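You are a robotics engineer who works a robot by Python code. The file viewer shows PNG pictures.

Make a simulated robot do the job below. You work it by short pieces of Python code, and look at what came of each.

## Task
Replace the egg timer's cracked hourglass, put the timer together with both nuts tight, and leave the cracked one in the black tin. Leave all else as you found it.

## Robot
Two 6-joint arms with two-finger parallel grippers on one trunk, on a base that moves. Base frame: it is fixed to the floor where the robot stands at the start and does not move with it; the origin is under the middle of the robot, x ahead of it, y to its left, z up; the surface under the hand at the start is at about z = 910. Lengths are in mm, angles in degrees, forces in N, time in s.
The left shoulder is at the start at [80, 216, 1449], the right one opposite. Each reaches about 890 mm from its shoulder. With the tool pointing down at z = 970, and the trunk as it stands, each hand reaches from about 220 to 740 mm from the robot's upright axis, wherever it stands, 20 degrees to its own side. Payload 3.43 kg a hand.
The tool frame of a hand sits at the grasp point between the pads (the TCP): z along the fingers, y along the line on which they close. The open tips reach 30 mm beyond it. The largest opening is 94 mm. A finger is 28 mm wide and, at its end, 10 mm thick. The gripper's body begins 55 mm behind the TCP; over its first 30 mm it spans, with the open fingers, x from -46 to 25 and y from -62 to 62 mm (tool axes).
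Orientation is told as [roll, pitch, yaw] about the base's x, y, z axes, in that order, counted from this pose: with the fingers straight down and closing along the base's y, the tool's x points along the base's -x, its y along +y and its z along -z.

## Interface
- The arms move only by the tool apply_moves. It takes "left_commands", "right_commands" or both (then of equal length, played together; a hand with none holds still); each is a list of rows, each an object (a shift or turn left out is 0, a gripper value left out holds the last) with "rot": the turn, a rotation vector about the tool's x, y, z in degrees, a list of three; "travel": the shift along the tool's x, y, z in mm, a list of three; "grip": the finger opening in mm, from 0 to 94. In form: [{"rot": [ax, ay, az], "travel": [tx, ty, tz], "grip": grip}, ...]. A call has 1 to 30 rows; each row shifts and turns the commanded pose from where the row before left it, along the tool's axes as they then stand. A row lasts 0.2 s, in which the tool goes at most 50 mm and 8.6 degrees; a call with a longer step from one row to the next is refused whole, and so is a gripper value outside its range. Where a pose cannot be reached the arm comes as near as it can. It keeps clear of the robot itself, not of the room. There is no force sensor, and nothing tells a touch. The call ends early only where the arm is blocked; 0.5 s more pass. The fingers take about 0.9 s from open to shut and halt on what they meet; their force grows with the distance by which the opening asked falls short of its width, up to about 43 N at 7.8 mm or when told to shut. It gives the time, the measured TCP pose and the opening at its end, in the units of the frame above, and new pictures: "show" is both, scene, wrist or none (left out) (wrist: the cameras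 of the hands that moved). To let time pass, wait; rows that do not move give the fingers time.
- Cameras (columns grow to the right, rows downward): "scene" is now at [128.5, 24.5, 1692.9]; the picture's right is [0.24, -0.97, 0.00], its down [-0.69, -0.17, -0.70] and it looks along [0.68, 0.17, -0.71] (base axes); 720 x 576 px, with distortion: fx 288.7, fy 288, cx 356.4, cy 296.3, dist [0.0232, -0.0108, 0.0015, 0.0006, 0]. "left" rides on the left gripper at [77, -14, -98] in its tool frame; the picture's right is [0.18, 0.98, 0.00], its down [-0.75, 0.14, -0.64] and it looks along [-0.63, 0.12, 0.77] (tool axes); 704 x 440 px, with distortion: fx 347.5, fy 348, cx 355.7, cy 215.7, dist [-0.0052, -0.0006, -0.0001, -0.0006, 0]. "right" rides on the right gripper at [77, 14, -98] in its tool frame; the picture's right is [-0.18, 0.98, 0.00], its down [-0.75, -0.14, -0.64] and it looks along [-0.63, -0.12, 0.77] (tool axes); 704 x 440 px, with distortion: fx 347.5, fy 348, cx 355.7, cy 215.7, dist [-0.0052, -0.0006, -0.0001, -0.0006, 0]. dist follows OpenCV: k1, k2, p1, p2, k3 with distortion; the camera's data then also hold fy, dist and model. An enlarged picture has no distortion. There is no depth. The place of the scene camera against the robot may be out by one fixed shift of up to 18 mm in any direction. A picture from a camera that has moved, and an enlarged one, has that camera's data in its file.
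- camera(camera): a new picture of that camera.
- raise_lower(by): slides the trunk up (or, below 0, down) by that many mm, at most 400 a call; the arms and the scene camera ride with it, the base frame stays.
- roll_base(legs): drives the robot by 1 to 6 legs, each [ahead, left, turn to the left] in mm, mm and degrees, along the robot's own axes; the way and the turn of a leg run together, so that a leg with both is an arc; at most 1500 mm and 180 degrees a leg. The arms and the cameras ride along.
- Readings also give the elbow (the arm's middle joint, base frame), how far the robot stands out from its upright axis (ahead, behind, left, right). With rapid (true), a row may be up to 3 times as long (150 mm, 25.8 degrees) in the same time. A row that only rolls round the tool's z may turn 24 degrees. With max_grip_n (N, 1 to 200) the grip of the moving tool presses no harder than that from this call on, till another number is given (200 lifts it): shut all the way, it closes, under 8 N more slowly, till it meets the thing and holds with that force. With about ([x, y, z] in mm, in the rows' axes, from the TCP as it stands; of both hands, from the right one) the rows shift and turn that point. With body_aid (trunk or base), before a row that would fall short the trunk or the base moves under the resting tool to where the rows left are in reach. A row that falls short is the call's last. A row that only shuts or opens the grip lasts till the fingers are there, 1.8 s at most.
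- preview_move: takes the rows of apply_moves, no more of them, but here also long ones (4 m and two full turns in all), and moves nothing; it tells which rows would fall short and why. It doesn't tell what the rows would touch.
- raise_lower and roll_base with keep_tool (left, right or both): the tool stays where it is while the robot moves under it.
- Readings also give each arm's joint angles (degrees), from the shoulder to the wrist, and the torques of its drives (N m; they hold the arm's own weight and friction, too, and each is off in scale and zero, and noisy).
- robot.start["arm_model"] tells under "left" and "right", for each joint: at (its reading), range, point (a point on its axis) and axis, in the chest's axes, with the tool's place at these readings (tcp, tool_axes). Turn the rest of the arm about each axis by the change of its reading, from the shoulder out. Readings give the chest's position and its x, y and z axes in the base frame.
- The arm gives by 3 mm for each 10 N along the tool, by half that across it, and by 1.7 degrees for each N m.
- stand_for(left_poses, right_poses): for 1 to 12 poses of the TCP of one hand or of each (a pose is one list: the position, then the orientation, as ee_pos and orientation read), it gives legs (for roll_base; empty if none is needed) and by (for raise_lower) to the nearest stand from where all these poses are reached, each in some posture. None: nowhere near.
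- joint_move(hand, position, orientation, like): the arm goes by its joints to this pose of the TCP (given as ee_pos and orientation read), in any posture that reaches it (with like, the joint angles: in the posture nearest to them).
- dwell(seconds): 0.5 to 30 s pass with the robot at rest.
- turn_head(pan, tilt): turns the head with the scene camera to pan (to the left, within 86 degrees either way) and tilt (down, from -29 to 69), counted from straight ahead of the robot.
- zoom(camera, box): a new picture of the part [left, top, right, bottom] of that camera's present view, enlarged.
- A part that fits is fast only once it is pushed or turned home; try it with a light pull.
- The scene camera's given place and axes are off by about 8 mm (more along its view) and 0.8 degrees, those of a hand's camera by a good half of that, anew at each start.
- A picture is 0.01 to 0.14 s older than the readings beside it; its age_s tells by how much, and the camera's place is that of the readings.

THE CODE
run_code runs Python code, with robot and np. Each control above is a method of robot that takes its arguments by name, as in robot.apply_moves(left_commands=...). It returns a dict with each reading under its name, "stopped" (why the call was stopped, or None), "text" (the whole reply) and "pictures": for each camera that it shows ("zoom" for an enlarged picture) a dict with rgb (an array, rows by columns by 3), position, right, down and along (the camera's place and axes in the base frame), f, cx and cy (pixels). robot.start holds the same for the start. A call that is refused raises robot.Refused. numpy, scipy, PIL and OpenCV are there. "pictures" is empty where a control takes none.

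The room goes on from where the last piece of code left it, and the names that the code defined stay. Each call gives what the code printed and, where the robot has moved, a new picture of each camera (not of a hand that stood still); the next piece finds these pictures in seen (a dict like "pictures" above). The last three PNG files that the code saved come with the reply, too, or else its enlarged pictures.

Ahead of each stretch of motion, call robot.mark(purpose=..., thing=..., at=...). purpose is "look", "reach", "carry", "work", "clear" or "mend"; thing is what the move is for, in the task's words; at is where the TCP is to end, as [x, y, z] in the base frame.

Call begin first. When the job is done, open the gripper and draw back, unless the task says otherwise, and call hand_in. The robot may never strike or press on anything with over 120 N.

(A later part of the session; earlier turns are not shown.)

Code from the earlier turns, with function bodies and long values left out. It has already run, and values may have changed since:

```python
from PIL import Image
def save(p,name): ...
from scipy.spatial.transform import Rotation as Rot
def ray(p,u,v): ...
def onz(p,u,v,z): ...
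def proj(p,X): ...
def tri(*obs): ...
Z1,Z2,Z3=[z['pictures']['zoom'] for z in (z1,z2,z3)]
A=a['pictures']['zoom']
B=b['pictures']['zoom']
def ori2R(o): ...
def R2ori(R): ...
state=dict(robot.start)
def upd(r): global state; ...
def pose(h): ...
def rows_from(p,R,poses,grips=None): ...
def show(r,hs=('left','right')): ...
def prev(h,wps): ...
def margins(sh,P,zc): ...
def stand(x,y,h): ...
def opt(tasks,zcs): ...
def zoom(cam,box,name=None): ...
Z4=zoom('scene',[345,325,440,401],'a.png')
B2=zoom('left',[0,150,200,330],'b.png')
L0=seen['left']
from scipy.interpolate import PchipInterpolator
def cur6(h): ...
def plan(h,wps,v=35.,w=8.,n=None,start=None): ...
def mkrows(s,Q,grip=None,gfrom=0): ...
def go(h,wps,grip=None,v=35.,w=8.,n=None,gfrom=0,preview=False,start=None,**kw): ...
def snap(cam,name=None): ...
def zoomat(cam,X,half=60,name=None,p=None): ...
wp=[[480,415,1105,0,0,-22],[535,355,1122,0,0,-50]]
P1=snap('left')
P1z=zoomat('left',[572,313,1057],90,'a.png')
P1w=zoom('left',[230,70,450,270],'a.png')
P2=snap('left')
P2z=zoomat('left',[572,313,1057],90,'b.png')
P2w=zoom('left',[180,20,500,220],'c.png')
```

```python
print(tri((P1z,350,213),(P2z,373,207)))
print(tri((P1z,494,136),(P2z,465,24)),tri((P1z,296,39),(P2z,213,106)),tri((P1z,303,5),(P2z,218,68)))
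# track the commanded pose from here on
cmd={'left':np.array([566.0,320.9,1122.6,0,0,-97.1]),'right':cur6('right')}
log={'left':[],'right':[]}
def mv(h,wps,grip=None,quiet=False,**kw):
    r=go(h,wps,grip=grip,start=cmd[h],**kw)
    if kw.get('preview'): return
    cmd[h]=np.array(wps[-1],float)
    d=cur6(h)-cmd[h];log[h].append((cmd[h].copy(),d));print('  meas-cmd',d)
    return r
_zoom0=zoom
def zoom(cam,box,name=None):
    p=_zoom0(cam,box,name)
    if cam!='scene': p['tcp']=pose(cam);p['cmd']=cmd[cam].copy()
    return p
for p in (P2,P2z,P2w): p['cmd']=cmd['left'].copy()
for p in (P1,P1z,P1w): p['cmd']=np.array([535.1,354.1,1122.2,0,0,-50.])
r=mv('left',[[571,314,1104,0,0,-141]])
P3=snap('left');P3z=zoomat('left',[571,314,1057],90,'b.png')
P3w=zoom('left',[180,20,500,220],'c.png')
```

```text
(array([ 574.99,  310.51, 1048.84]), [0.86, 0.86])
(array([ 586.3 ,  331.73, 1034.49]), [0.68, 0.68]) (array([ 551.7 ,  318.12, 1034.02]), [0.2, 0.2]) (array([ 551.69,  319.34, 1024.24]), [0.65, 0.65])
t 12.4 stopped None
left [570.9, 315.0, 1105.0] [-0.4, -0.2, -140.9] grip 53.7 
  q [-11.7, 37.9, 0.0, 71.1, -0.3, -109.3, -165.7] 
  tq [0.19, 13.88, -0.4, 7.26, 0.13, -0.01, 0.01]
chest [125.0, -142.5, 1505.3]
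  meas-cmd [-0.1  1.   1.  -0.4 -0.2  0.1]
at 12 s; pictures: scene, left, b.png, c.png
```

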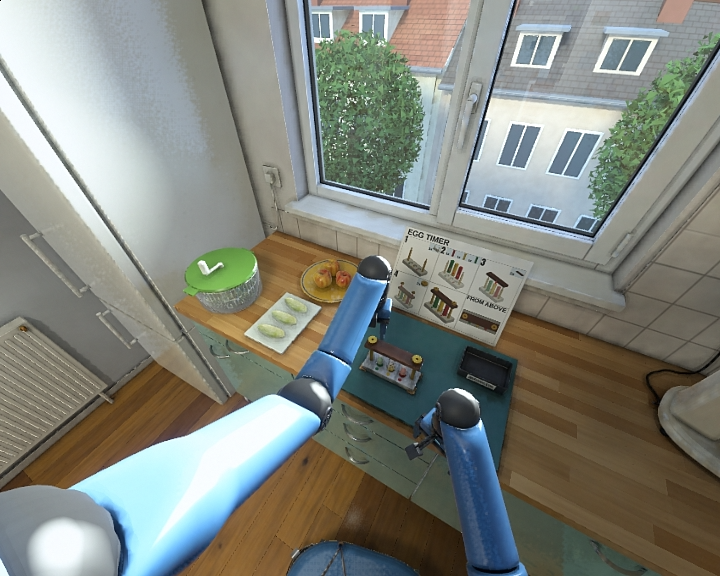

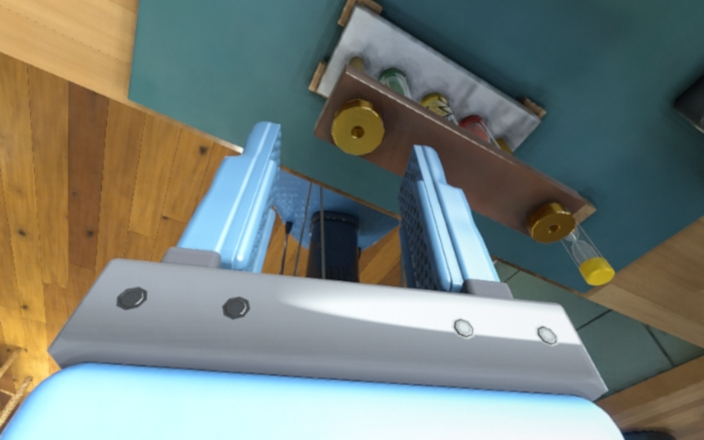

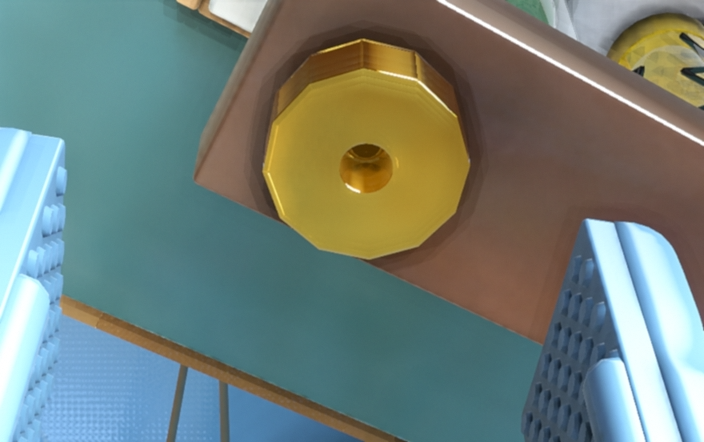

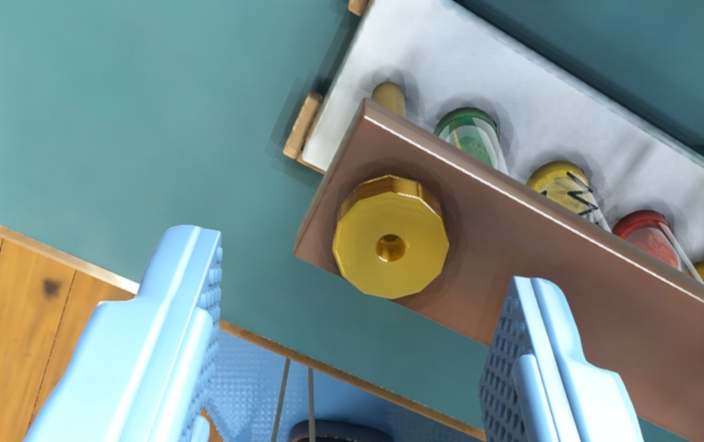

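```python
P3r=zoom('left',[470,170,650,300],'a.png')
P3f=zoom('left',[235,100,455,240],'b.png')
P3b=zoom('left',[295,0,555,165],'c.png')
for p in (P3,): p['cmd']=cmd['left'].copy()
np.set_printoptions(precision=3,suppress=True,linewidth=150)
for p in (P1z,P2z,P3z):
    t,R=p['tcp'];print(R.T@(p['position']-t),R.T@p['right'],R.T@p['down'],R.T@p['along'])
```

```text
[ 76.383 -13.368 -97.847] [0.186 0.983 0.001] [-0.753  0.143 -0.642] [-0.631  0.118  0.767]
[ 76.959 -12.166 -97.993] [ 0.184  0.983 -0.001] [-0.755  0.141 -0.641] [-0.63   0.118  0.768]
[ 78.06  -13.126 -98.384] [ 0.184  0.983 -0.001] [-0.754  0.141 -0.642] [-0.631  0.118  0.767]
at 12 s; pictures: a.png, b.png, c.png
```

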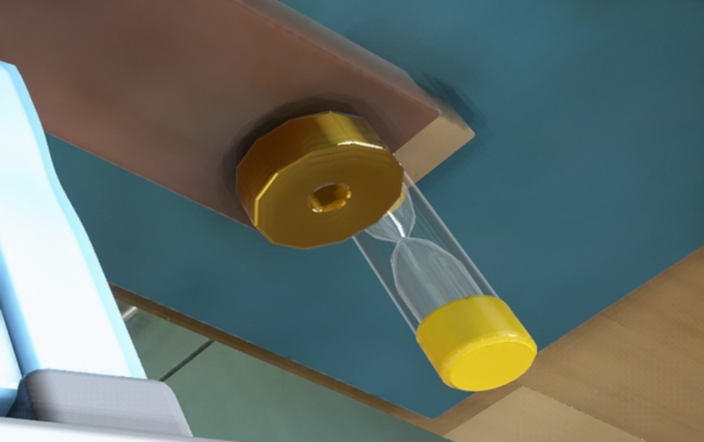

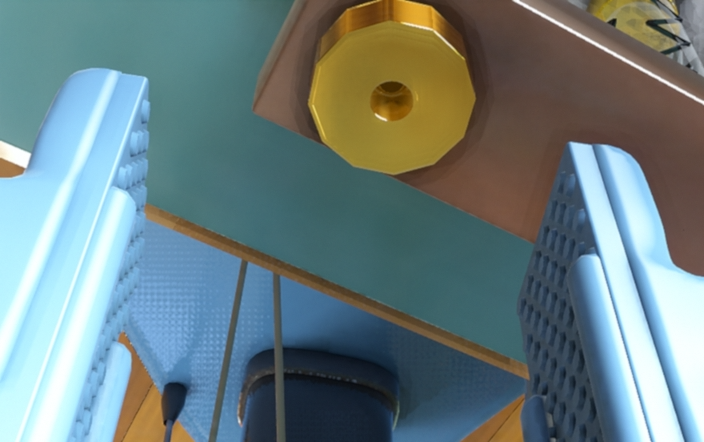

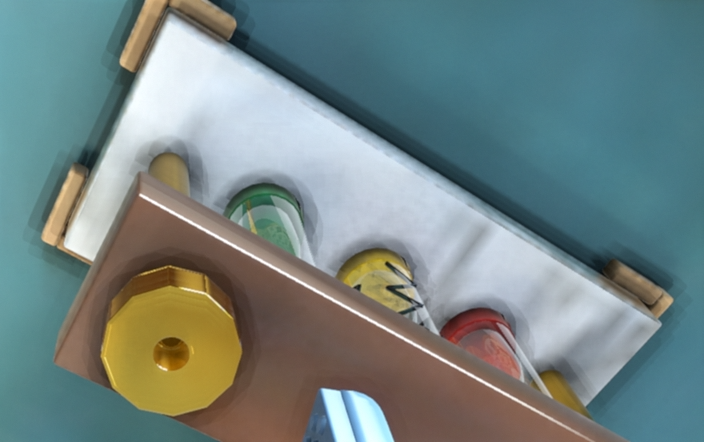

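```python
from scipy.optimize import least_squares
MOUNT={'left':np.array([77.,-14,-98]),'right':np.array([77.,14,-98])}
def camR(p):
    M=np.stack([p['right'],p['down'],p['along']],1);U,_,V=np.linalg.svd(M);return U@V
CR={'left':np.mean([p['tcp'][1].T@camR(p) for p in (P1z,P2z,P3z)],0)}
U,_,V=np.linalg.svd(CR['left']);CR['left']=U@V
Mi=np.diag([1,-1,1.]);CR['right']=Mi@CR['left']@np.diag([-1,1,1.])
def toolpose(p,h):
    R=camR(p)@CR[h].T;return p['position']-R@MOUNT[h],R
for p in (P1z,P2z,P3z):
    t,R=toolpose(p,'left');print(t,R2ori(R),'read',p['tcp'][0],'cmd',p['cmd'])
names=dict(cx=598,cy=247,yaw=21.3,hp=68,zn=1050,zp=1038,tp=11,pl=86,pw=19,zb=942,bl=86,bw=32,du=-21,dv=38,sx=635,sy=62,sz=1015)
def model(m):
    c,s=np.cos(np.radians(m['yaw'])),np.sin(np.radians(m['yaw']))
    W=lambda u,v,z:np.array([m['cx']+c*u-s*v,m['cy']+s*u+c*v,z])
    D={'nL':W(0,m['hp'],m['zn']),'nR':W(0,-m['hp'],m['zn']),'sp':np.array([m['sx'],m['sy'],m['sz']])}
    for a_,su in(('F',-1),('B',1)):
        for b_,sv in(('L',1),('R',-1)):
            D['pt'+a_+b_]=W(su*m['pw'],sv*m['pl'],m['zp']);D['pb'+a_+b_]=W(su*m['pw'],sv*m['pl'],m['zp']-m['tp']);D['b'+a_+b_]=W(su*m['bw'],sv*m['bl'],m['zb'])
    D['g']=W(m['du'],m['dv'],m['zb']);D['y']=W(m['du'],0,m['zb']);D['r']=W(m['du'],-m['dv'],m['zb'])
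    return D
OBS=[ # picture, camera, station, points
(B,'left','l0',dict(g=(126,127),y=(15,146))),
(B2,'left','l1',dict(g=(246,137),y=(141.5,155),r=(40,172.5))),
(P1z,'left','l2',dict(nL=(350,212.5),ptFL=(296,39),ptBL=(494,136),pbFL=(303,5),pbBL=(490,92),y=(153.5,100),r=(99,206))),
(P1w,'left','l2',dict(g=(278.5,174),y=(244,241.5),r=(213,302))),
(P2z,'left','l3',dict(nL=(373,207),ptFL=(213,106),ptBL=(465,24),pbFL=(218,68))),
(P2w,'left','l3',dict(bFL=(300,99),pbBL=(456,135))),
(P3z,'left','l4',dict(nL=(366,168),ptFL=(194,181))),
(P3r,'left','l4',dict(nR=(330,198),ptBR=(440,113),sp=(490,364))),
(P3b,'left','l4',dict(bFL=(64,243),bBR=(661,324),ptBL=(139,192),pbBL=(139,172))),
(Z2,'scene','s0',dict(nL=(133,205),nR=(486,168),g=(245,398),y=(338,388),r=(428,378),bFL=(132,431),bFR=(543,388),bBR=(527,265),bBL=(134,305),ptFL=(94,269),ptFR=(535,226),ptBR=(525,150),pbFL=(99,289),pbFR=(535,245))),
(Z3,'scene','s0',dict(sp=(289,268.5))),
(Z4,'scene','s1',dict(nL=(209,111),nR=(544,259),g=(241,334),y=(326,374.5),r=(414,416.5),bFL=(127,314),bFR=(513,487),bBR=(574,361),ptFL=(147,149),ptFR=(565,336),ptBR=(600,259),pbFL=(147,168),pbFR=(560,357))),
(A,'right','r0',dict(bFR=(511,197),bBR=(531,327))),
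]
def corr(p,mt,st=None):
    R=camR(p);pos=p['position']+R@mt[:3];R=R@Rot.from_rotvec(mt[3:],degrees=True).as_matrix()
    if st is not None: pos=pos+st[:3];R=Rot.from_rotvec(st[3:],degrees=True).as_matrix()@R
    q=dict(p);q['position']=pos;q['right'],q['down'],q['along']=R.T;return q
def fit(OBS,names,model,extra=None):
    ks=list(names);sts=sorted({o[2] for o in OBS});cams=['left','right','scene']
    def unpack(x):
        m=dict(zip(ks,x));n=len(ks)
        mt={c:x[n+6*i:n+6*i+6] for i,c in enumerate(cams)};n+=18
        st={s:x[n+6*i:n+6*i+6] for i,s in enumerate(sts)};return m,mt,st
    def res(x,verbose=False):
        m,mt,st=unpack(x);D=model(m);out=[]
        for p,c,s,pts in OBS:
            q=corr(p,mt[c],st[s]);e=(proj(q,[D[k] for k in pts]).reshape(-1,2)-np.array(list(pts.values())))
            if verbose: print(s,{k:tuple(np.round(v,1).tolist()) for k,v in zip(pts,e)})
            out+=list(e.ravel()/1.5)
        for c in cams: out+=list(mt[c]/(np.array([8,8,10,.6,.6,.6]) if c=='scene' else np.array([3,3,3,.35,.35,.35])))
        for s in sts: out+=list(st[s]/(np.array([.5,.5,.5,.08,.08,.08])*(3 if s in('s0','l0','r0') else 1)))
        if extra: out+=list(extra(m,mt))
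        return np.array(out)
    x0=np.r_[list(names.values()),np.zeros(18+6*len(sts))]
    s=least_squares(res,x0,loss='soft_l1');res(s.x,True)
    sd=np.sqrt(np.diag(np.linalg.pinv(s.jac.T@s.jac)))
    m,mt,st=unpack(s.x)
    print({k:(round(float(m[k]),2),round(float(d),2)) for k,d in zip(ks,sd)});print(mt);print(st)
    return m,mt,st
m,mt,st=fit(OBS,names,model);D=model(m);print(D['nL'],D['nR'])
```

```text
[ 535.001  353.096 1121.48 ] [  0.135  -0.035 -49.924] read [ 534.1  353.2 1121.6] cmd [ 535.1  354.1 1122.2    0.     0.   -50. ]
[ 568.933  320.732 1123.408] [ -0.173  -0.037 -97.13 ] read [ 567.1  320.9 1123.5] cmd [ 566.   320.9 1122.6    0.     0.   -97.1]
[ 572.233  314.949 1105.422] [  -0.361   -0.229 -140.946] read [ 570.9  315.  1105. ] cmd [ 571.  314. 1104.    0.    0. -141.]
l0 {'g': (0.2, 0.4), 'y': (-0.1, -0.7)}
l1 {'g': (0.8, 0.3), 'y': (-0.0, -0.0), 'r': (-0.8, -0.4)}
l2 {'nL': (0.5, -0.2), 'ptFL': (0.2, 6.6), 'ptBL': (0.9, 0.4), 'pbFL': (-3.0, -0.7), 'pbBL': (0.2, 1.3), 'y': (-0.1, -0.8), 'r': (-0.9, -1.0)}
l2 {'g': (1.1, -0.2), 'y': (0.1, 0.1), 'r': (-0.1, -0.6)}
l3 {'nL': (0.3, 2.4), 'ptFL': (0.2, -2.4), 'ptBL': (-0.8, -1.7), 'pbFL': (0.4, 0.6)}
l3 {'bFL': (-0.5, 2.3), 'pbBL': (-1.2, -0.7)}
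l4 {'nL': (-0.3, -0.5), 'ptFL': (0.6, -0.2)}
l4 {'nR': (-0.6, -0.4), 'ptBR': (0.3, 0.1), 'sp': (0.4, 0.1)}
l4 {'bFL': (-0.1, 3.4), 'bBR': (0.2, 0.2), 'ptBL': (-0.4, 1.4), 'pbBL': (0.8, -1.1)}
s0 {'nL': (0.1, -0.6), 'nR': (1.1, 1.0), 'g': (0.8, -0.2), 'y': (-0.6, -0.2), 'r': (0.3, -0.1), 'bFL': (-1.4, 1.0), 'bFR': (-0.2, -1.2), 'bBR': (-0.6, -0.2), 'bBL': (0.3, 0.8), 'ptFL': (-0.2, 0.1), 'ptFR': (-0.0, -2.2), 'ptBR': (-0.3, 0.6), 'pbFL': (0.5, 0.4), 'pbFR': (0.6, -0.8)}
s0 {'sp': (-0.6, 1.4)}
s1 {'nL': (-0.6, -0.4), 'nR': (1.2, -0.5), 'g': (0.4, -0.3), 'y': (0.3, -0.5), 'r': (-0.3, -1.0), 'bFL': (0.7, -9.3), 'bFR': (3.0, 3.8), 'bBR': (-1.3, 1.0), 'ptFL': (0.1, 0.4), 'ptFR': (-0.3, 1.5), 'ptBR': (-0.3, 0.1), 'pbFL': (-0.5, 0.9), 'pbFR': (-0.9, -0.7)}
r0 {'bFR': (-0.3, 0.4), 'bBR': (0.5, -0.6)}
{'cx': (603.36, 1.05), 'cy': (248.82, 0.94), 'yaw': (21.24, 0.31), 'hp': (68.53, 0.51), 'zn': (1048.86, 3.21), 'zp': (1035.29, 3.22), 'tp': (13.04, 0.42), 'pl': (85.06, 0.59), 'pw': (18.72, 0.15), 'zb': (941.75, 3.38), 'bl': (85.21, 0.6), 'bw': (31.8, 0.33), 'du': (-21.28, 0.36), 'dv': (38.05, 0.32), 'sx': (637.78, 1.89), 'sy': (63.39, 2.28), 'sz': (1016.39, 3.39)}
{'left': array([ 3.456,  0.001, -3.956, -0.037,  0.255,  0.705]), 'right': array([ 1.89 , -1.867, -0.124,  0.109,  0.192, -0.226]), 'scene': array([ 3.288,  5.093, 11.098,  0.067,  0.145,  0.175])}
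{'l0': array([-0.445,  0.326, -1.095,  0.123,  0.134, -0.03 ]), 'l1': array([-0.056,  0.001,  0.011, -0.004,  0.003, -0.014]), 'l2': array([ 0.47 , -0.136,  0.446,  0.01 , -0.012, -0.022]), 'l3': array([-1.255,  0.361, -0.154,  0.012,  0.063, -0.002]), 'l4': array([ 0.276, -0.268, -0.048, -0.059, -0.013,  0.039]), 'r0': array([-0.248,  0.475, -0.234,  0.012,  0.049,  0.138]), 's0': array([ 0.063, -0.013, -0.176,  0.003,  0.062,  0.165]), 's1': array([ 0.003, -0.01 , -0.006,  0.005, -0.006, -0.02 ])}
[ 578.531  312.694 1048.858] [ 628.194  184.947 1048.858]
at 12 s; pictures: none, as the robot has not moved
```

```python
def intool(p,h,m_=None):
    t,R=toolpose(p,h);q=corr(p,m_) if m_ is not None else dict(p)
    q['position']=R.T@(q['position']-t)
    for k in('right','down','along'): q[k]=R.T@np.array(q[k])
    return q
def ony(p,u,v,y):
    o,d=ray(p,u,v);return o+d*(y-o[1])/d[1]
for m_ in (None,mt['left']):
    q=intool(P3f,'left',m_);print('cam',q['position'])
    for uv,y in [((147,77),-26.85),((570,142),26.85),((517,312),26.85),((147,204),-26.85)]: print(uv,ony(q,*uv,y),onz(q,*uv,30))
    q=intool(L0,'left',m_)
    for uv,y in [((229,116),-47.15),((459,153),47.15),((439,202),47.15),((232,176),-47.15)]: print(uv,ony(q,*uv,y),onz(q,*uv,30))
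f1=zoom('left',[240,110,320,230],'a.png');f2=zoom('left',[380,135,460,255],'b.png')
Image.fromarray(L0['rgb'][90:260,150:540]).resize((1560,680),Image.BICUBIC).save('c.png')
```

```text
cam [ 77. -14. -98.]
(147, 77) [ 31.136 -26.85   -7.197] [ 12.348 -32.114  30.   ]
(570, 142) [ 5.578 26.85  45.722] [13.391 22.381 30.   ]
(517, 312) [-24.752  26.85   44.01 ] [-14.713  22.82   30.   ]
(147, 204) [ 14.973 -26.85   -2.582] [ -6.207 -31.238  30.   ]
(229, 116) [ 20.125 -47.15   14.297] [ 12.172 -51.786  30.   ]
(459, 153) [ 7.245 47.15  42.11 ] [13.274 41.864 30.   ]
(439, 202) [-20.633  47.15   41.032] [-12.886  42.298  30.   ]
(232, 176) [ -4.652 -47.15   14.452] [-15.941 -51.733  30.   ]
cam [  80.131  -11.072 -101.036]
(147, 77) [ 20.757 -26.85   17.325] [ 14.399 -28.54   30.   ]
(570, 142) [15.571 26.85  28.426] [14.787 27.311 30.   ]
(517, 312) [-12.305  26.85   27.596] [-14.033  27.559  30.   ]
(147, 204) [  0.106 -26.85   22.798] [ -4.547 -27.768  30.   ]
(229, 116) [ 16.937 -47.15   25.084] [ 14.474 -48.556  30.   ]
(459, 153) [14.715 47.15  29.427] [14.428 47.406 30.   ]
(439, 202) [-11.639  47.15   28.864] [-12.441  47.659  30.   ]
(232, 176) [-10.326 -47.15   24.675] [-14.158 -48.678  30.   ]
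at 12 s; pictures: a.png, b.png, c.png
```

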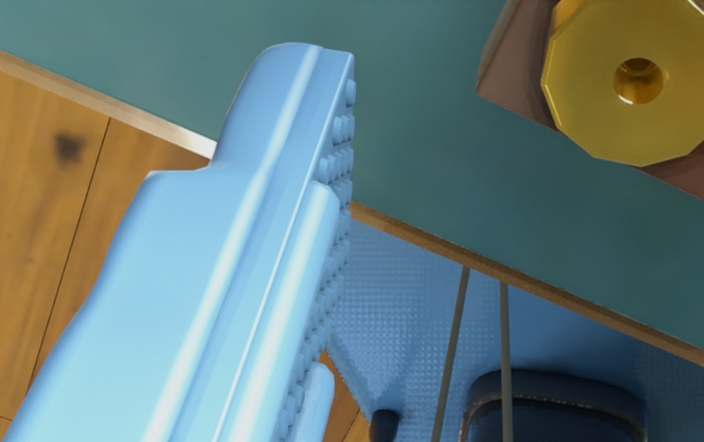

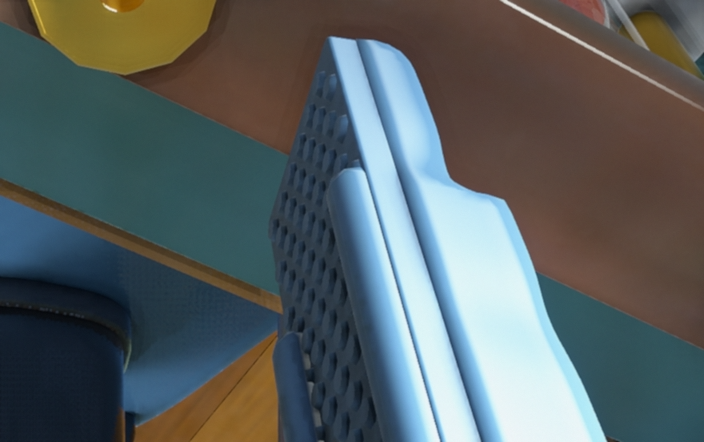

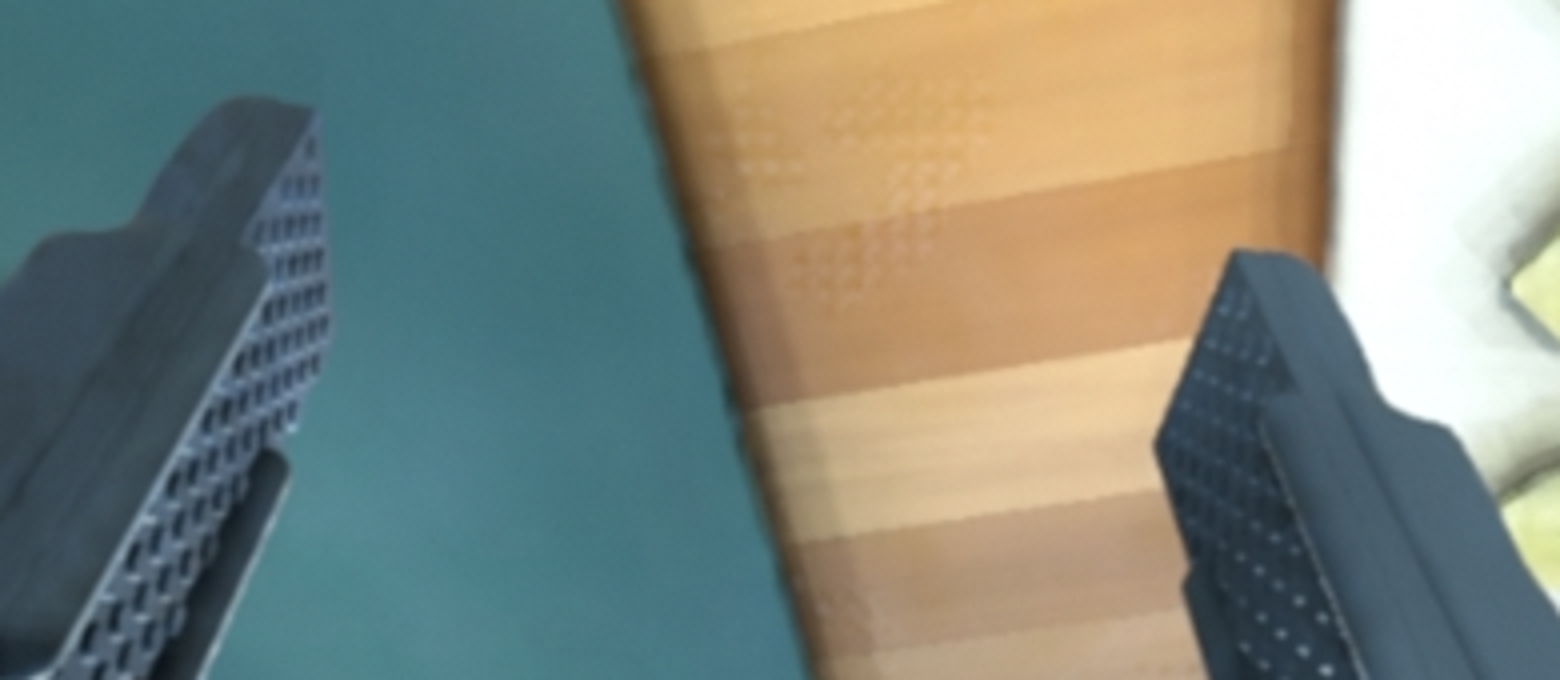

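```python
FING=[(P3f,'left',53.7,[((147,77),1,-1),((570,142),1,1),((517,312),-1,1)],1.5),
      (f1,'left',53.7,[((353,54),1,-1)],1.5),(f2,'left',53.7,[((330,38),1,1),((269,232),-1,1)],1.5),
      (L0,'left',94.3,[((150+316/4-.4,90+106/4-.4),1,-1),((150+1235/4-.4,90+250/4-.4),1,1),((150+1154/4-.4,90+443/4-.4),-1,1)],.6)]
def extra(m,mt):
    out=[(m['xw']-14)/.4,(m['fd']-1)/.7]
    for p,h,w,pts,sg in FING:
        q=intool(p,h,mt[h])
        for uv,sx,sy in pts: out+=list((proj(q,[sx*m['xw'],sy*(w/2+m['fd']),30])-uv)/sg)
    return out
names.update(xw=14,fd=1)
m,mt,st=fit(OBS,names,model,extra);D=model(m);print(D['nL'],D['nR']);print(np.array(extra(m,mt)))
q=corr(P3z,mt['left'],st['l4'])
V=[(366,69),(414,79),(453,113),(469,164),(457,212),(420,246),(369,259),(320,250),(281,220),(264,171),(276,120),(316,82)]
W=np.array([onz(q,*uv,m['zn']) for uv in V]);c=W.mean(0);print(c)
print(np.linalg.norm(W-c,axis=1),np.degrees(np.arctan2(*(W-c)[:,[1,0]].T))%30)
for z in (m['zp'],m['zp']+1,m['zp']+2): print(onz(q,364,39,z),W[0])
for p,s in((P1z,'l2'),(P2z,'l3'),(P3z,'l4')): print(s,intool(p,'left')['position'],toolpose(p,'left')[0]+st[s][:3]-p['cmd'][:3])
```

```text
l0 {'g': (0.2, 0.4), 'y': (-0.0, -0.6)}
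l1 {'g': (0.9, 0.3), 'y': (0.1, 0.1), 'r': (-0.7, -0.3)}
l2 {'nL': (0.5, -0.1), 'ptFL': (0.2, 6.8), 'ptBL': (0.9, 0.3), 'pbFL': (-3.1, -0.6), 'pbBL': (0.1, 1.2), 'y': (-0.2, -0.8), 'r': (-0.9, -1.0)}
l2 {'g': (1.0, -0.2), 'y': (0.1, 0.1), 'r': (-0.1, -0.7)}
l3 {'nL': (0.3, 2.5), 'ptFL': (0.2, -2.3), 'ptBL': (-0.8, -1.7), 'pbFL': (0.4, 0.6)}
l3 {'bFL': (-0.6, 2.3), 'pbBL': (-1.3, -0.7)}
l4 {'nL': (-0.3, -0.5), 'ptFL': (0.5, -0.1)}
l4 {'nR': (-0.5, -0.5), 'ptBR': (0.4, -0.0), 'sp': (0.4, 0.1)}
l4 {'bFL': (-0.2, 3.2), 'bBR': (0.1, 0.2), 'ptBL': (-0.5, 1.5), 'pbBL': (0.7, -1.2)}
s0 {'nL': (0.0, -0.6), 'nR': (1.1, 1.0), 'g': (0.8, -0.2), 'y': (-0.6, -0.2), 'r': (0.3, -0.1), 'bFL': (-1.4, 0.9), 'bFR': (-0.2, -1.3), 'bBR': (-0.6, -0.1), 'bBL': (0.3, 0.8), 'ptFL': (-0.3, 0.1), 'ptFR': (-0.0, -2.2), 'ptBR': (-0.3, 0.6), 'pbFL': (0.4, 0.4), 'pbFR': (0.6, -0.7)}
s0 {'sp': (-0.6, 1.4)}
s1 {'nL': (-0.7, -0.4), 'nR': (1.1, -0.5), 'g': (0.5, -0.3), 'y': (0.3, -0.5), 'r': (-0.3, -0.9), 'bFL': (0.8, -9.5), 'bFR': (3.0, 3.7), 'bBR': (-1.2, 1.1), 'ptFL': (0.1, 0.3), 'ptFR': (-0.4, 1.5), 'ptBR': (-0.3, 0.1), 'pbFL': (-0.6, 0.8), 'pbFR': (-0.9, -0.7)}
r0 {'bFR': (-0.2, 0.2), 'bBR': (0.3, -0.4)}
{'cx': (603.47, 0.64), 'cy': (248.12, 0.7), 'yaw': (21.0, 0.17), 'hp': (68.77, 0.39), 'zn': (1049.25, 0.86), 'zp': (1035.65, 0.88), 'tp': (13.1, 0.4), 'pl': (85.35, 0.44), 'pw': (18.78, 0.12), 'zb': (941.86, 1.21), 'bl': (85.48, 0.48), 'bw': (31.86, 0.3), 'du': (-21.38, 0.33), 'dv': (38.18, 0.27), 'sx': (637.21, 1.1), 'sy': (61.95, 1.85), 'sz': (1016.78, 1.28), 'xw': (14.19, 0.14), 'fd': (1.25, 0.21)}
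{'left': array([ 4.219,  0.499, -4.711, -0.075,  0.122,  0.918]), 'right': array([ 1.421, -2.045, -0.26 ,  0.106,  0.131, -0.157]), 'scene': array([2.243, 4.736, 7.961, 0.089, 0.264, 0.335])}
{'l0': array([-0.364,  0.449, -1.168,  0.139,  0.131, -0.012]), 'l1': array([ 0.029,  0.073,  0.028,  0.002, -0.007,  0.001]), 'l2': array([ 0.288, -0.308,  0.497, -0.005, -0.001, -0.038]), 'l3': array([-1.477,  0.309, -0.139,  0.01 ,  0.067, -0.002]), 'l4': array([ 0.319, -0.164, -0.1  , -0.038, -0.011,  0.048]), 'r0': array([-0.306,  0.396, -0.224,  0.01 ,  0.047,  0.096]), 's0': array([-0.011, -0.113, -0.191, -0.026,  0.083,  0.131]), 's1': array([-0.   ,  0.005, -0.001,  0.009, -0.006, -0.02 ])}
[ 578.823  312.318 1049.252] [ 628.121  183.92  1049.252]
[ 0.469  0.361  0.123  0.019 -0.299  0.533 -0.064 -1.969 -0.095 -0.748 -0.055 -0.111 -0.327 -0.166  0.173  0.42   1.643  0.406  0.035  5.299]
[ 578.926  312.169 1049.252]
[12.919 12.939 12.813 12.866 13.225 13.227 13.149 13.284 13.337 13.042 12.964 12.905] [19.922 23.362 23.836 21.295 20.938 21.151 20.466 21.485 22.465 20.874 19.326 17.949]
[ 586.037  320.84  1035.649] [ 587.243  322.054 1049.252]
[ 586.288  321.146 1036.649] [ 587.243  322.054 1049.252]
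[ 586.54   321.452 1037.649] [ 587.243  322.054 1049.252]
l2 [ 77. -14. -98.] [ 0.189 -1.312 -0.222]
l3 [ 77. -14. -98.] [1.455 0.141 0.669]
l4 [ 77. -14. -98.] [1.552 0.784 1.322]
at 12 s; pictures: none, as the robot has not moved
```

```python
r=mv('left',[[576.5,311.7,1090,0,0,-143.5],[577.3,311.4,1069.5,0,0,-144]],grip=40,v=12)
G1=zoom('left',[280,110,420,220],'a.png')
def nut_in_tool(p,h,uv,zt):
    return onz(intool(p,h,mt[h]),*uv,zt)
print(toolpose(G1,'left')[0])
print('expected px',proj(intool(G1,'left',mt['left']),[0,0,21]))
```

```text
t 13.6 stopped None
left [578.0, 311.3, 1069.6] [0.1, -0.1, -143.6] grip 40.2 
  q [-12.1, 37.6, 0.0, 65.3, 0.2, -103.1, -167.8] 
  tq [0.56, 14.9, -0.18, 7.38, 0.05, -0.03, -0.01]
chest [125.0, -142.5, 1505.3]
  meas-cmd [ 0.7 -0.1  0.1  0.1 -0.1  0.4]
[ 579.166  310.406 1070.757]
expected px [324.481 262.72 ]
at 14 s; pictures: scene, left, a.png
```

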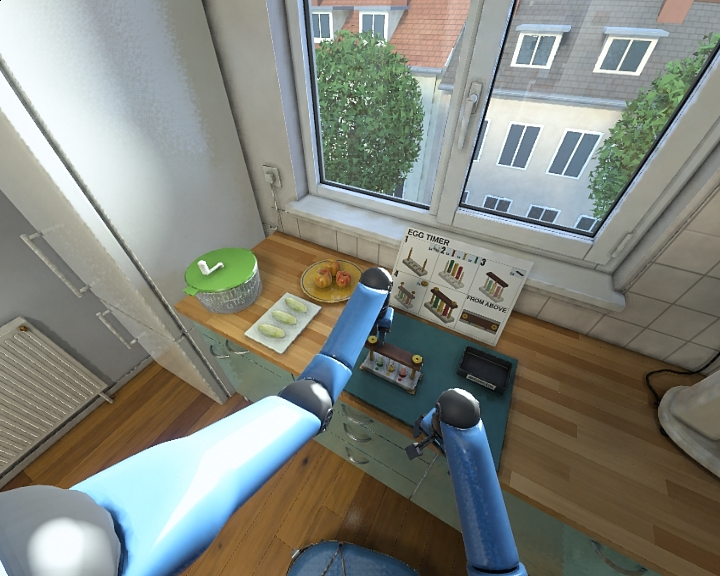

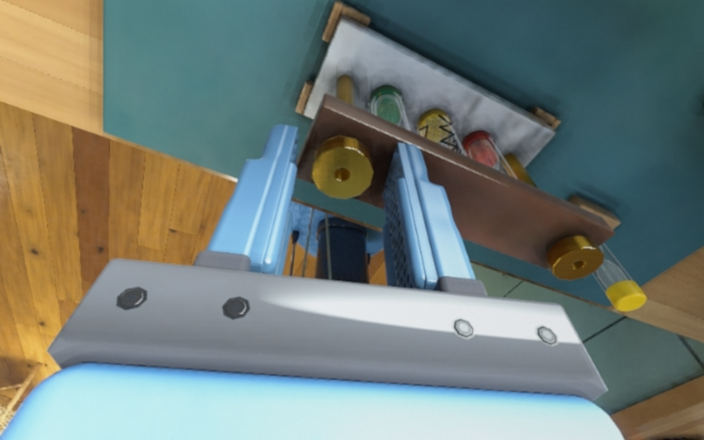

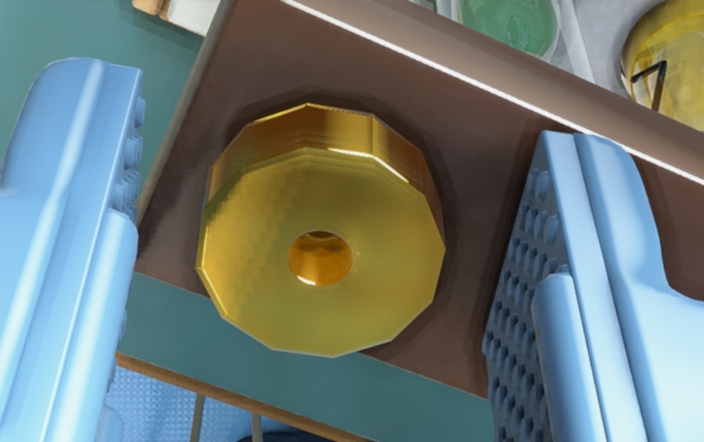

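```python
def grip(h,g,**kw):
    r=upd(robot.apply_moves(**{h+'_commands':[{'grip':float(g)}]},**kw));show(r,(h,));return r
def twist(h,ang,dz,step=20.,lead=()):
    # turn about the vertical tool axis by ang (anticlockwise from above), rising dz in a few slower rows
    rows=list(lead);sg=np.sign(ang);k=max(1,int(np.ceil(abs(dz)/0.7))) if dz else 0
    rest=abs(ang)-8.*k;n=max(1,int(np.ceil(rest/step)))
    seq=[{'rot':[0,0,float(-sg*rest/n)]} for _ in range(n)]
    for j in reversed(range(k)):
        seq.insert(int(round((j+.5)*n/k)),{'rot':[0,0,float(-sg*8.)],'travel':[0,0,float(-dz/k)]})
    r=upd(robot.apply_moves(**{h+'_commands':rows+seq}))
    if r['stopped']: print(r['text'])
    cmd[h][5]+=ang;cmd[h][2]+=dz;show(r,(h,));print('  meas-cmd',cur6(h)-cmd[h]);return r
robot.mark(purpose='work',thing='left nut of the egg timer',at=[577,311,1072])
grip('left',0)
G2=zoom('left',[280,110,420,220],'a.png')
twist('left',120,0.5,step=14)
G3=zoom('left',[280,110,420,220],'b.png')
S3=zoom('scene',[345,325,440,401],'c.png')
```

```text
t 14.3 stopped None
left [578.1, 311.8, 1069.2] [0.1, -0.1, -143.5] grip 24.1 
  q [-12.1, 37.6, 0.0, 65.2, 0.1, -103.0, -167.8] 
  tq [-0.25, 14.92, -0.27, 6.84, 0.24, -0.04, -0.01]
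chest [125.0, -142.3, 1505.3]
t 16.5 stopped None
left [578.4, 311.8, 1069.6] [-0.2, -0.1, -23.8] grip 23.1 
  q [-12.0, 37.5, 0.0, 65.4, 0.2, -103.0, -48.2] 
  tq [2.87, 15.27, -0.18, 7.54, -0.26, -0.17, -0.03]
chest [124.3, -143.5, 1504.7]
  meas-cmd [ 1.1  0.4 -0.4 -0.2 -0.1  0.2]
at 16 s; pictures: scene, left, a.png, b.png, c.png
```

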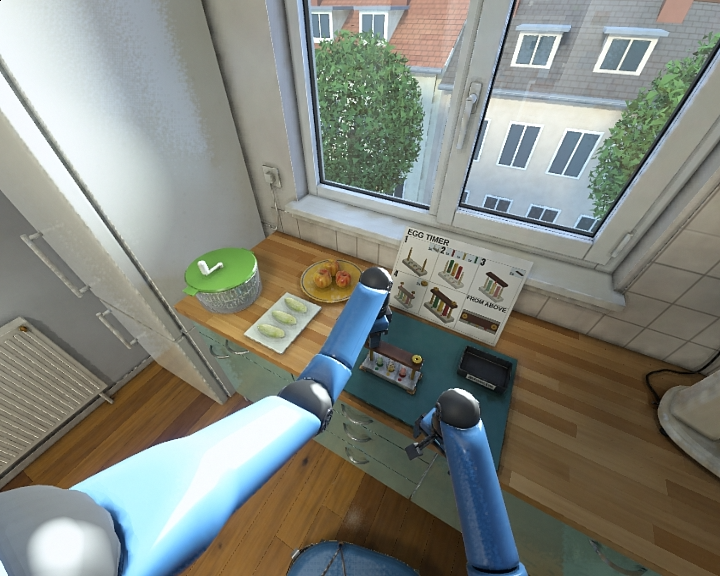

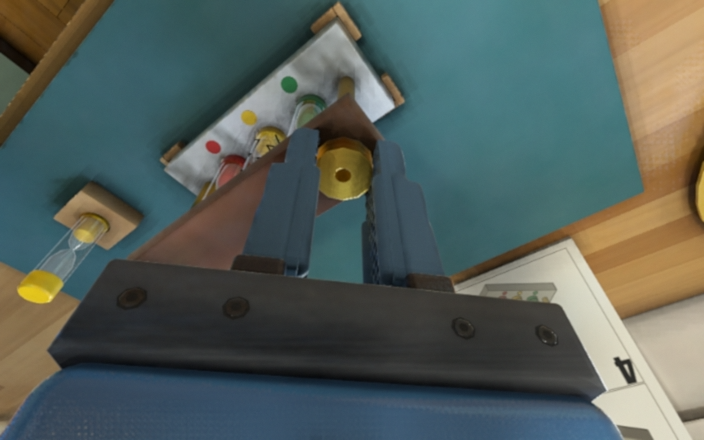

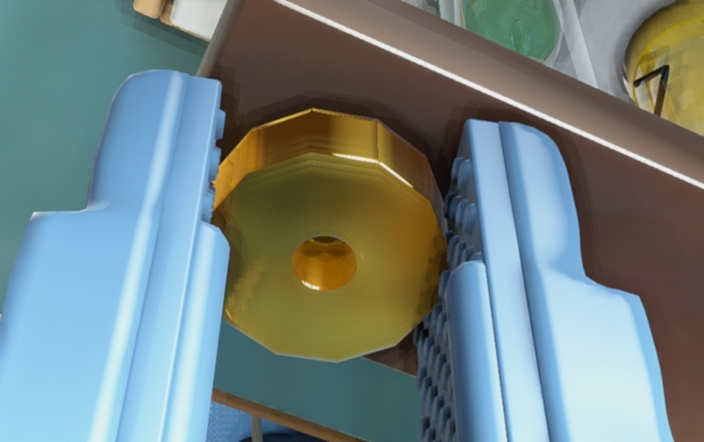

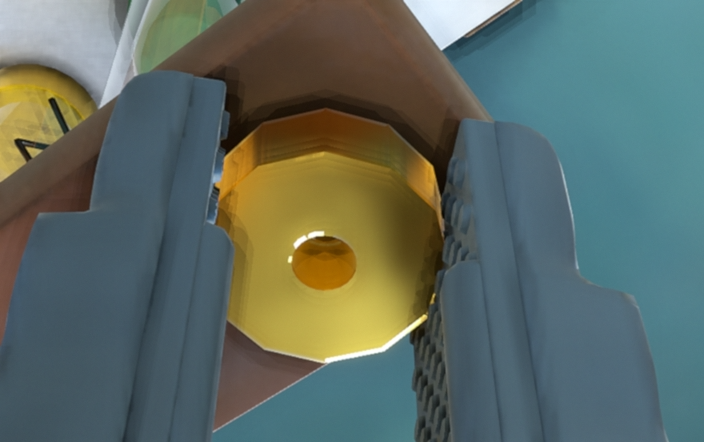

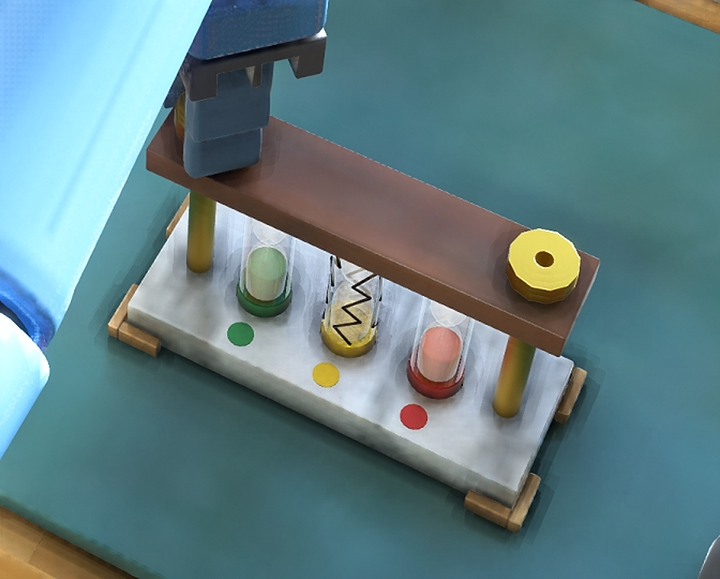

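```python
twist('left',105,0.45,step=20)
G4=zoom('left',[280,110,420,220],'a.png')
twist('left',109,0.45,step=20)
G5=zoom('left',[280,110,420,220],'b.png')
S3=zoom('scene',[345,325,440,401],'c.png')
print(toolpose(G3,'left')[0],toolpose(G4,'left')[0],toolpose(G5,'left')[0])
```

```text
t 18.1 stopped None
left [578.8, 312.0, 1069.2] [0.1, 0.3, 81.0] grip 23.2 
  q [-12.0, 37.6, 0.0, 65.3, 0.2, -103.1, 56.7] 
  tq [1.33, 15.71, -0.28, 7.16, 0.14, 0.07, 0.06]
chest [123.3, -141.2, 1505.5]
  meas-cmd [ 1.5   0.6  -1.25  0.1   0.3   0.  ]
t 19.9 stopped None
left [579.9, 312.6, 1070.5] [0.2, -0.3, -169.8] grip 23.2 
  q [-12.0, 37.8, 0.0, 65.0, 0.2, -103.1, 165.9] 
  tq [1.2, 17.47, 0.0, 8.29, -0.09, 0.18, -0.07]
chest [123.5, -141.5, 1505.4]
  meas-cmd [ 2.6  1.2 -0.4  0.2 -0.3  0.2]
[ 579.304  311.868 1069.572] [ 578.798  312.226 1071.095] [ 580.213  312.56  1069.708]
at 20 s; pictures: scene, left, a.png, b.png, c.png
```

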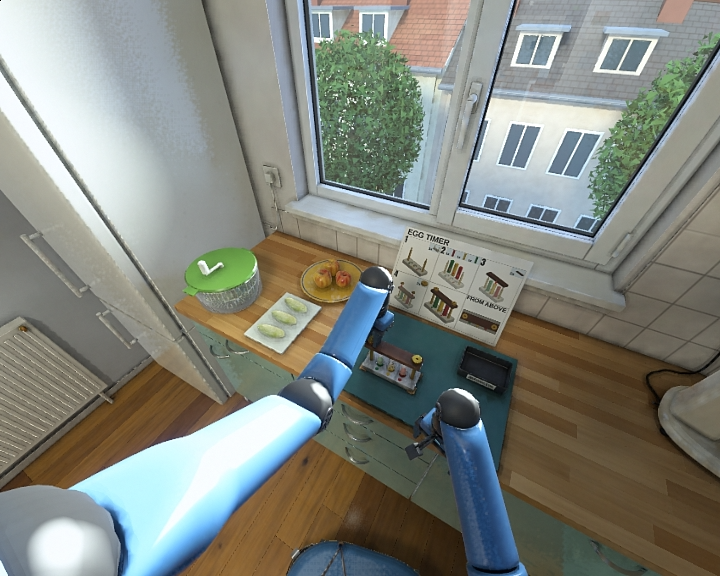

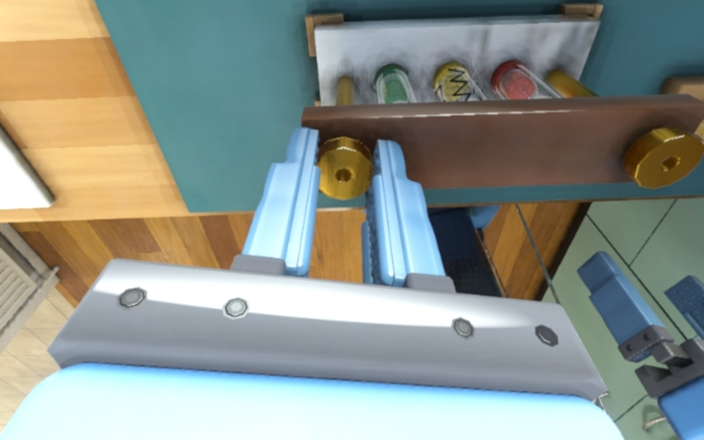

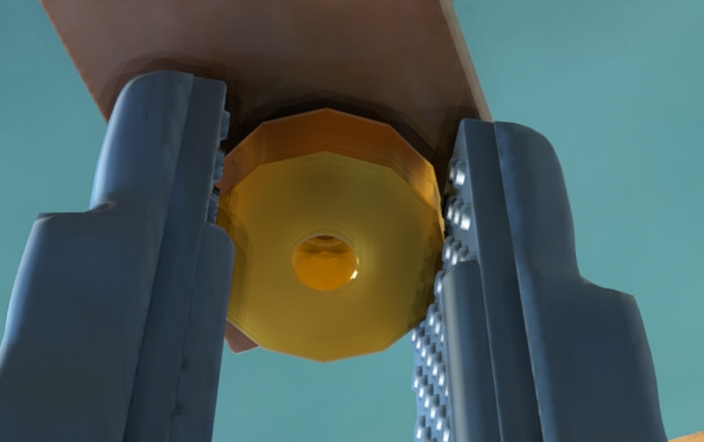

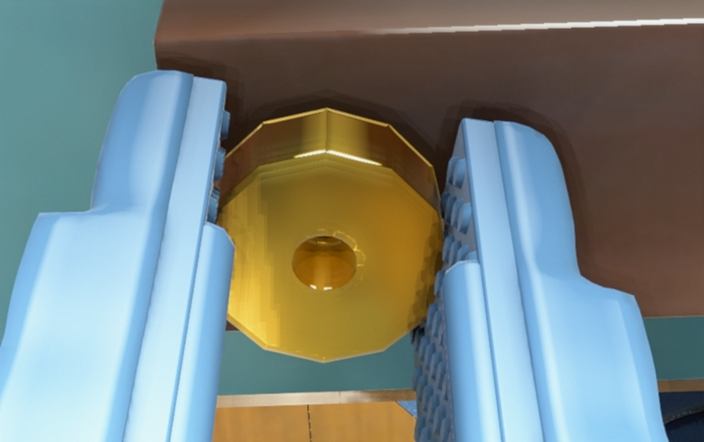

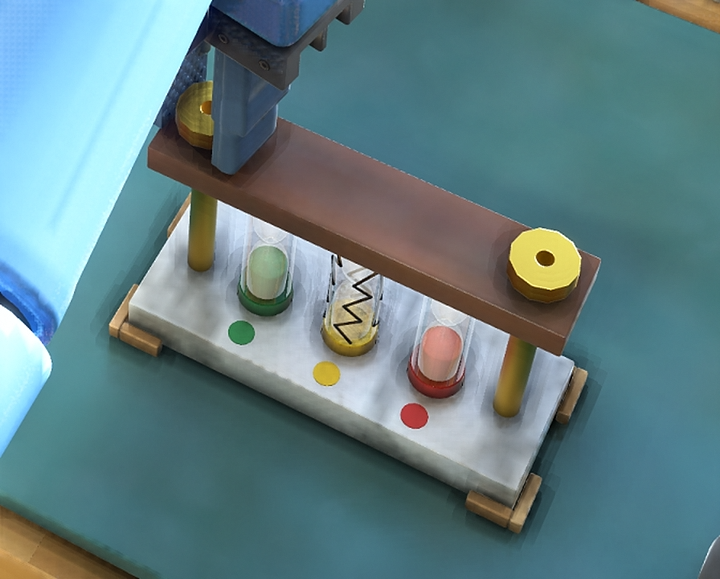

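```python
def crop(p,box,s):
    im=Image.fromarray(p['rgb']).crop(box);return im.resize((im.width*s,im.height*s),Image.BICUBIC)
def strip(ims,name):
    W=sum(i.width for i in ims);H=max(i.height for i in ims);o=Image.new('RGB',(W,H));x=0
    for i in ims:o.paste(i,(x,0));x+=i.width
    o.save(name)
strip([crop(p,(285,225,365,300),5) for p in (G2,G3,G4,G5)],'a.png')
strip([crop(p,(100,70,330,370),3) for p in (Z4,S3)],'b.png')
G5b=zoom('left',[285,0,625,215],'c.png');G5r=zoom('left',[590,85,704,200])
```

```text
at 20 s; pictures: a.png, b.png, c.png
```

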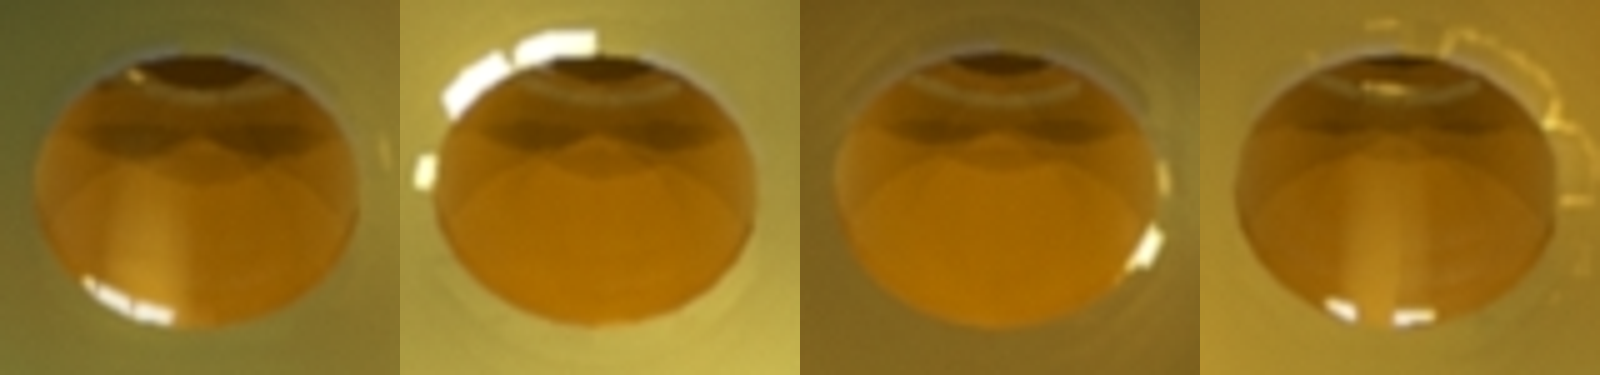

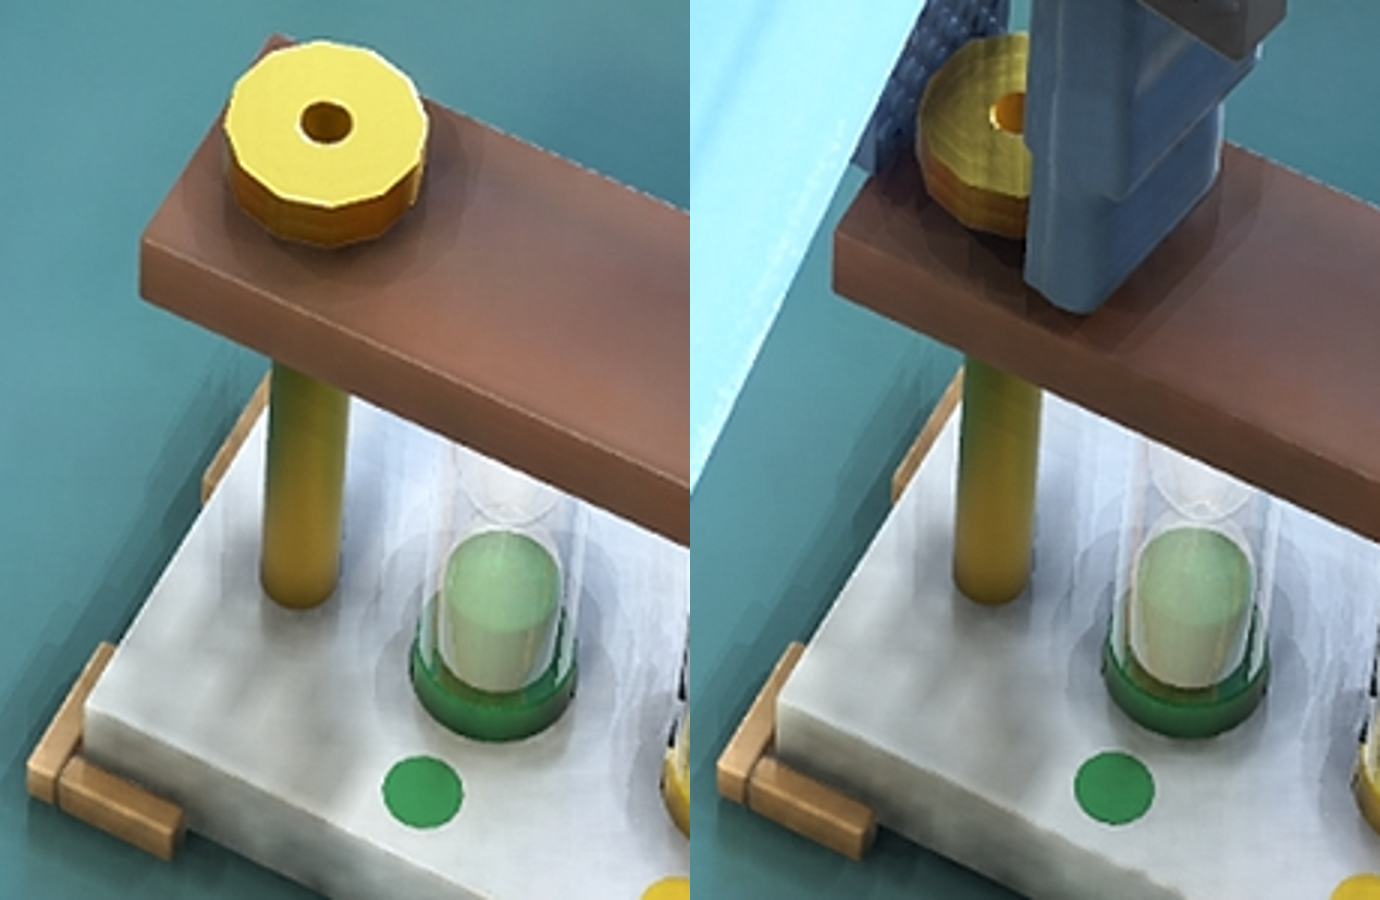

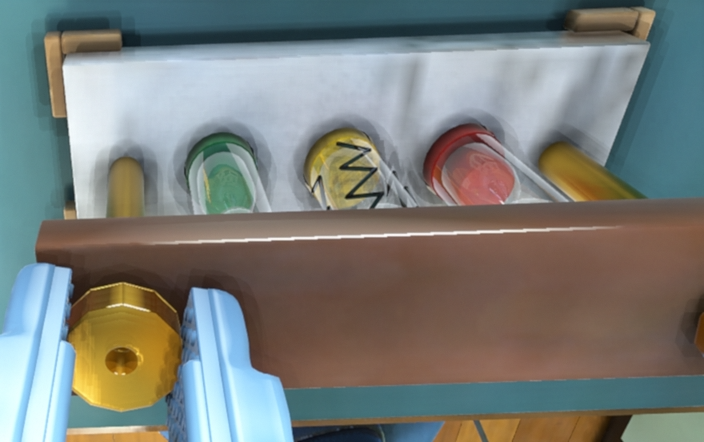

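```python
def rewind(h,ang,opening=35,dz=0.):
    n=int(np.ceil(abs(ang)/23.7))
    rows=[{'grip':float(opening)}]
    if dz: rows=[{'travel':[0,0,float(-dz)]}]+rows
    rows+=[{'rot':[0,0,float(-ang/n)]} for _ in range(n)]
    r=upd(robot.apply_moves(**{h+'_commands':rows}))
    if r['stopped']: print(r['text'])
    cmd[h][5]+=ang;cmd[h][2]+=dz;show(r,(h,));print('  meas-cmd',cur6(h)-cmd[h]);return r
rewind('left',-330,dz=-0.5)
G6=zoom('left',[280,110,420,220],'a.png');S6=zoom('scene',[345,325,440,401])
grip('left',0)
twist('left',330,0.8,step=21.5)
G7=zoom('left',[280,110,420,220],'b.png');S7=zoom('scene',[345,325,440,401])
def dotpos(p,guess=(241,334)):
    u,v=guess;im=p['rgb'][v-25:v+25,u-25:u+25].astype(float)
    w=np.clip(im[...,1]-im[...,0]-25,0,40)*(im[...,1]>im[...,2]+10);yy,xx=np.mgrid[v-25:v+25,u-25:u+25]
    w*=((xx-u)**2+(yy-v)**2<18**2)
    return np.array([(w*xx).sum(),(w*yy).sum()])/w.sum()
print([dotpos(p) for p in (Z4,S3,S6,S7)])
strip([crop(p,(285,215,365,300),5) for p in (G5,G6,G7)],'c.png')
```

```text
t 24.0 stopped None
left [578.4, 312.5, 1071.7] [-0.1, -0.3, -140.2] grip 35.1 
  q [-12.1, 37.9, 0.0, 65.0, 0.0, -103.2, -164.5] 
  tq [1.1, 14.78, -0.06, 7.8, 0.14, -0.08, -0.04]
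chest [123.4, -141.7, 1505.5]
  meas-cmd [ 1.1  1.1  1.3 -0.1 -0.3 -0.2]
t 24.7 stopped None
left [577.9, 311.9, 1071.1] [0.0, -0.4, -139.6] grip 24.5 
  q [-12.1, 37.8, 0.0, 65.1, 0.0, -103.2, -164.0] 
  tq [0.41, 14.43, -0.62, 6.5, 0.08, -0.01, 0.01]
chest [123.2, -141.6, 1505.5]
t 28.6 stopped None
left [578.5, 312.4, 1071.0] [0.3, -0.4, -169.4] grip 24.3 
  q [-12.0, 37.8, 0.0, 65.2, 0.2, -103.5, 166.1] 
  tq [-0.89, 14.89, -0.19, 6.8, 0.37, 0.33, -0.01]
chest [123.9, -141.7, 1503.3]
  meas-cmd [ 1.2  1.  -0.2  0.3 -0.4  0.6]
[array([240.323, 333.673]), array([240.727, 332.332]), array([240.951, 332.365]), array([240.393, 333.666])]
at 29 s; pictures: scene, a.png, b.png, c.png
```

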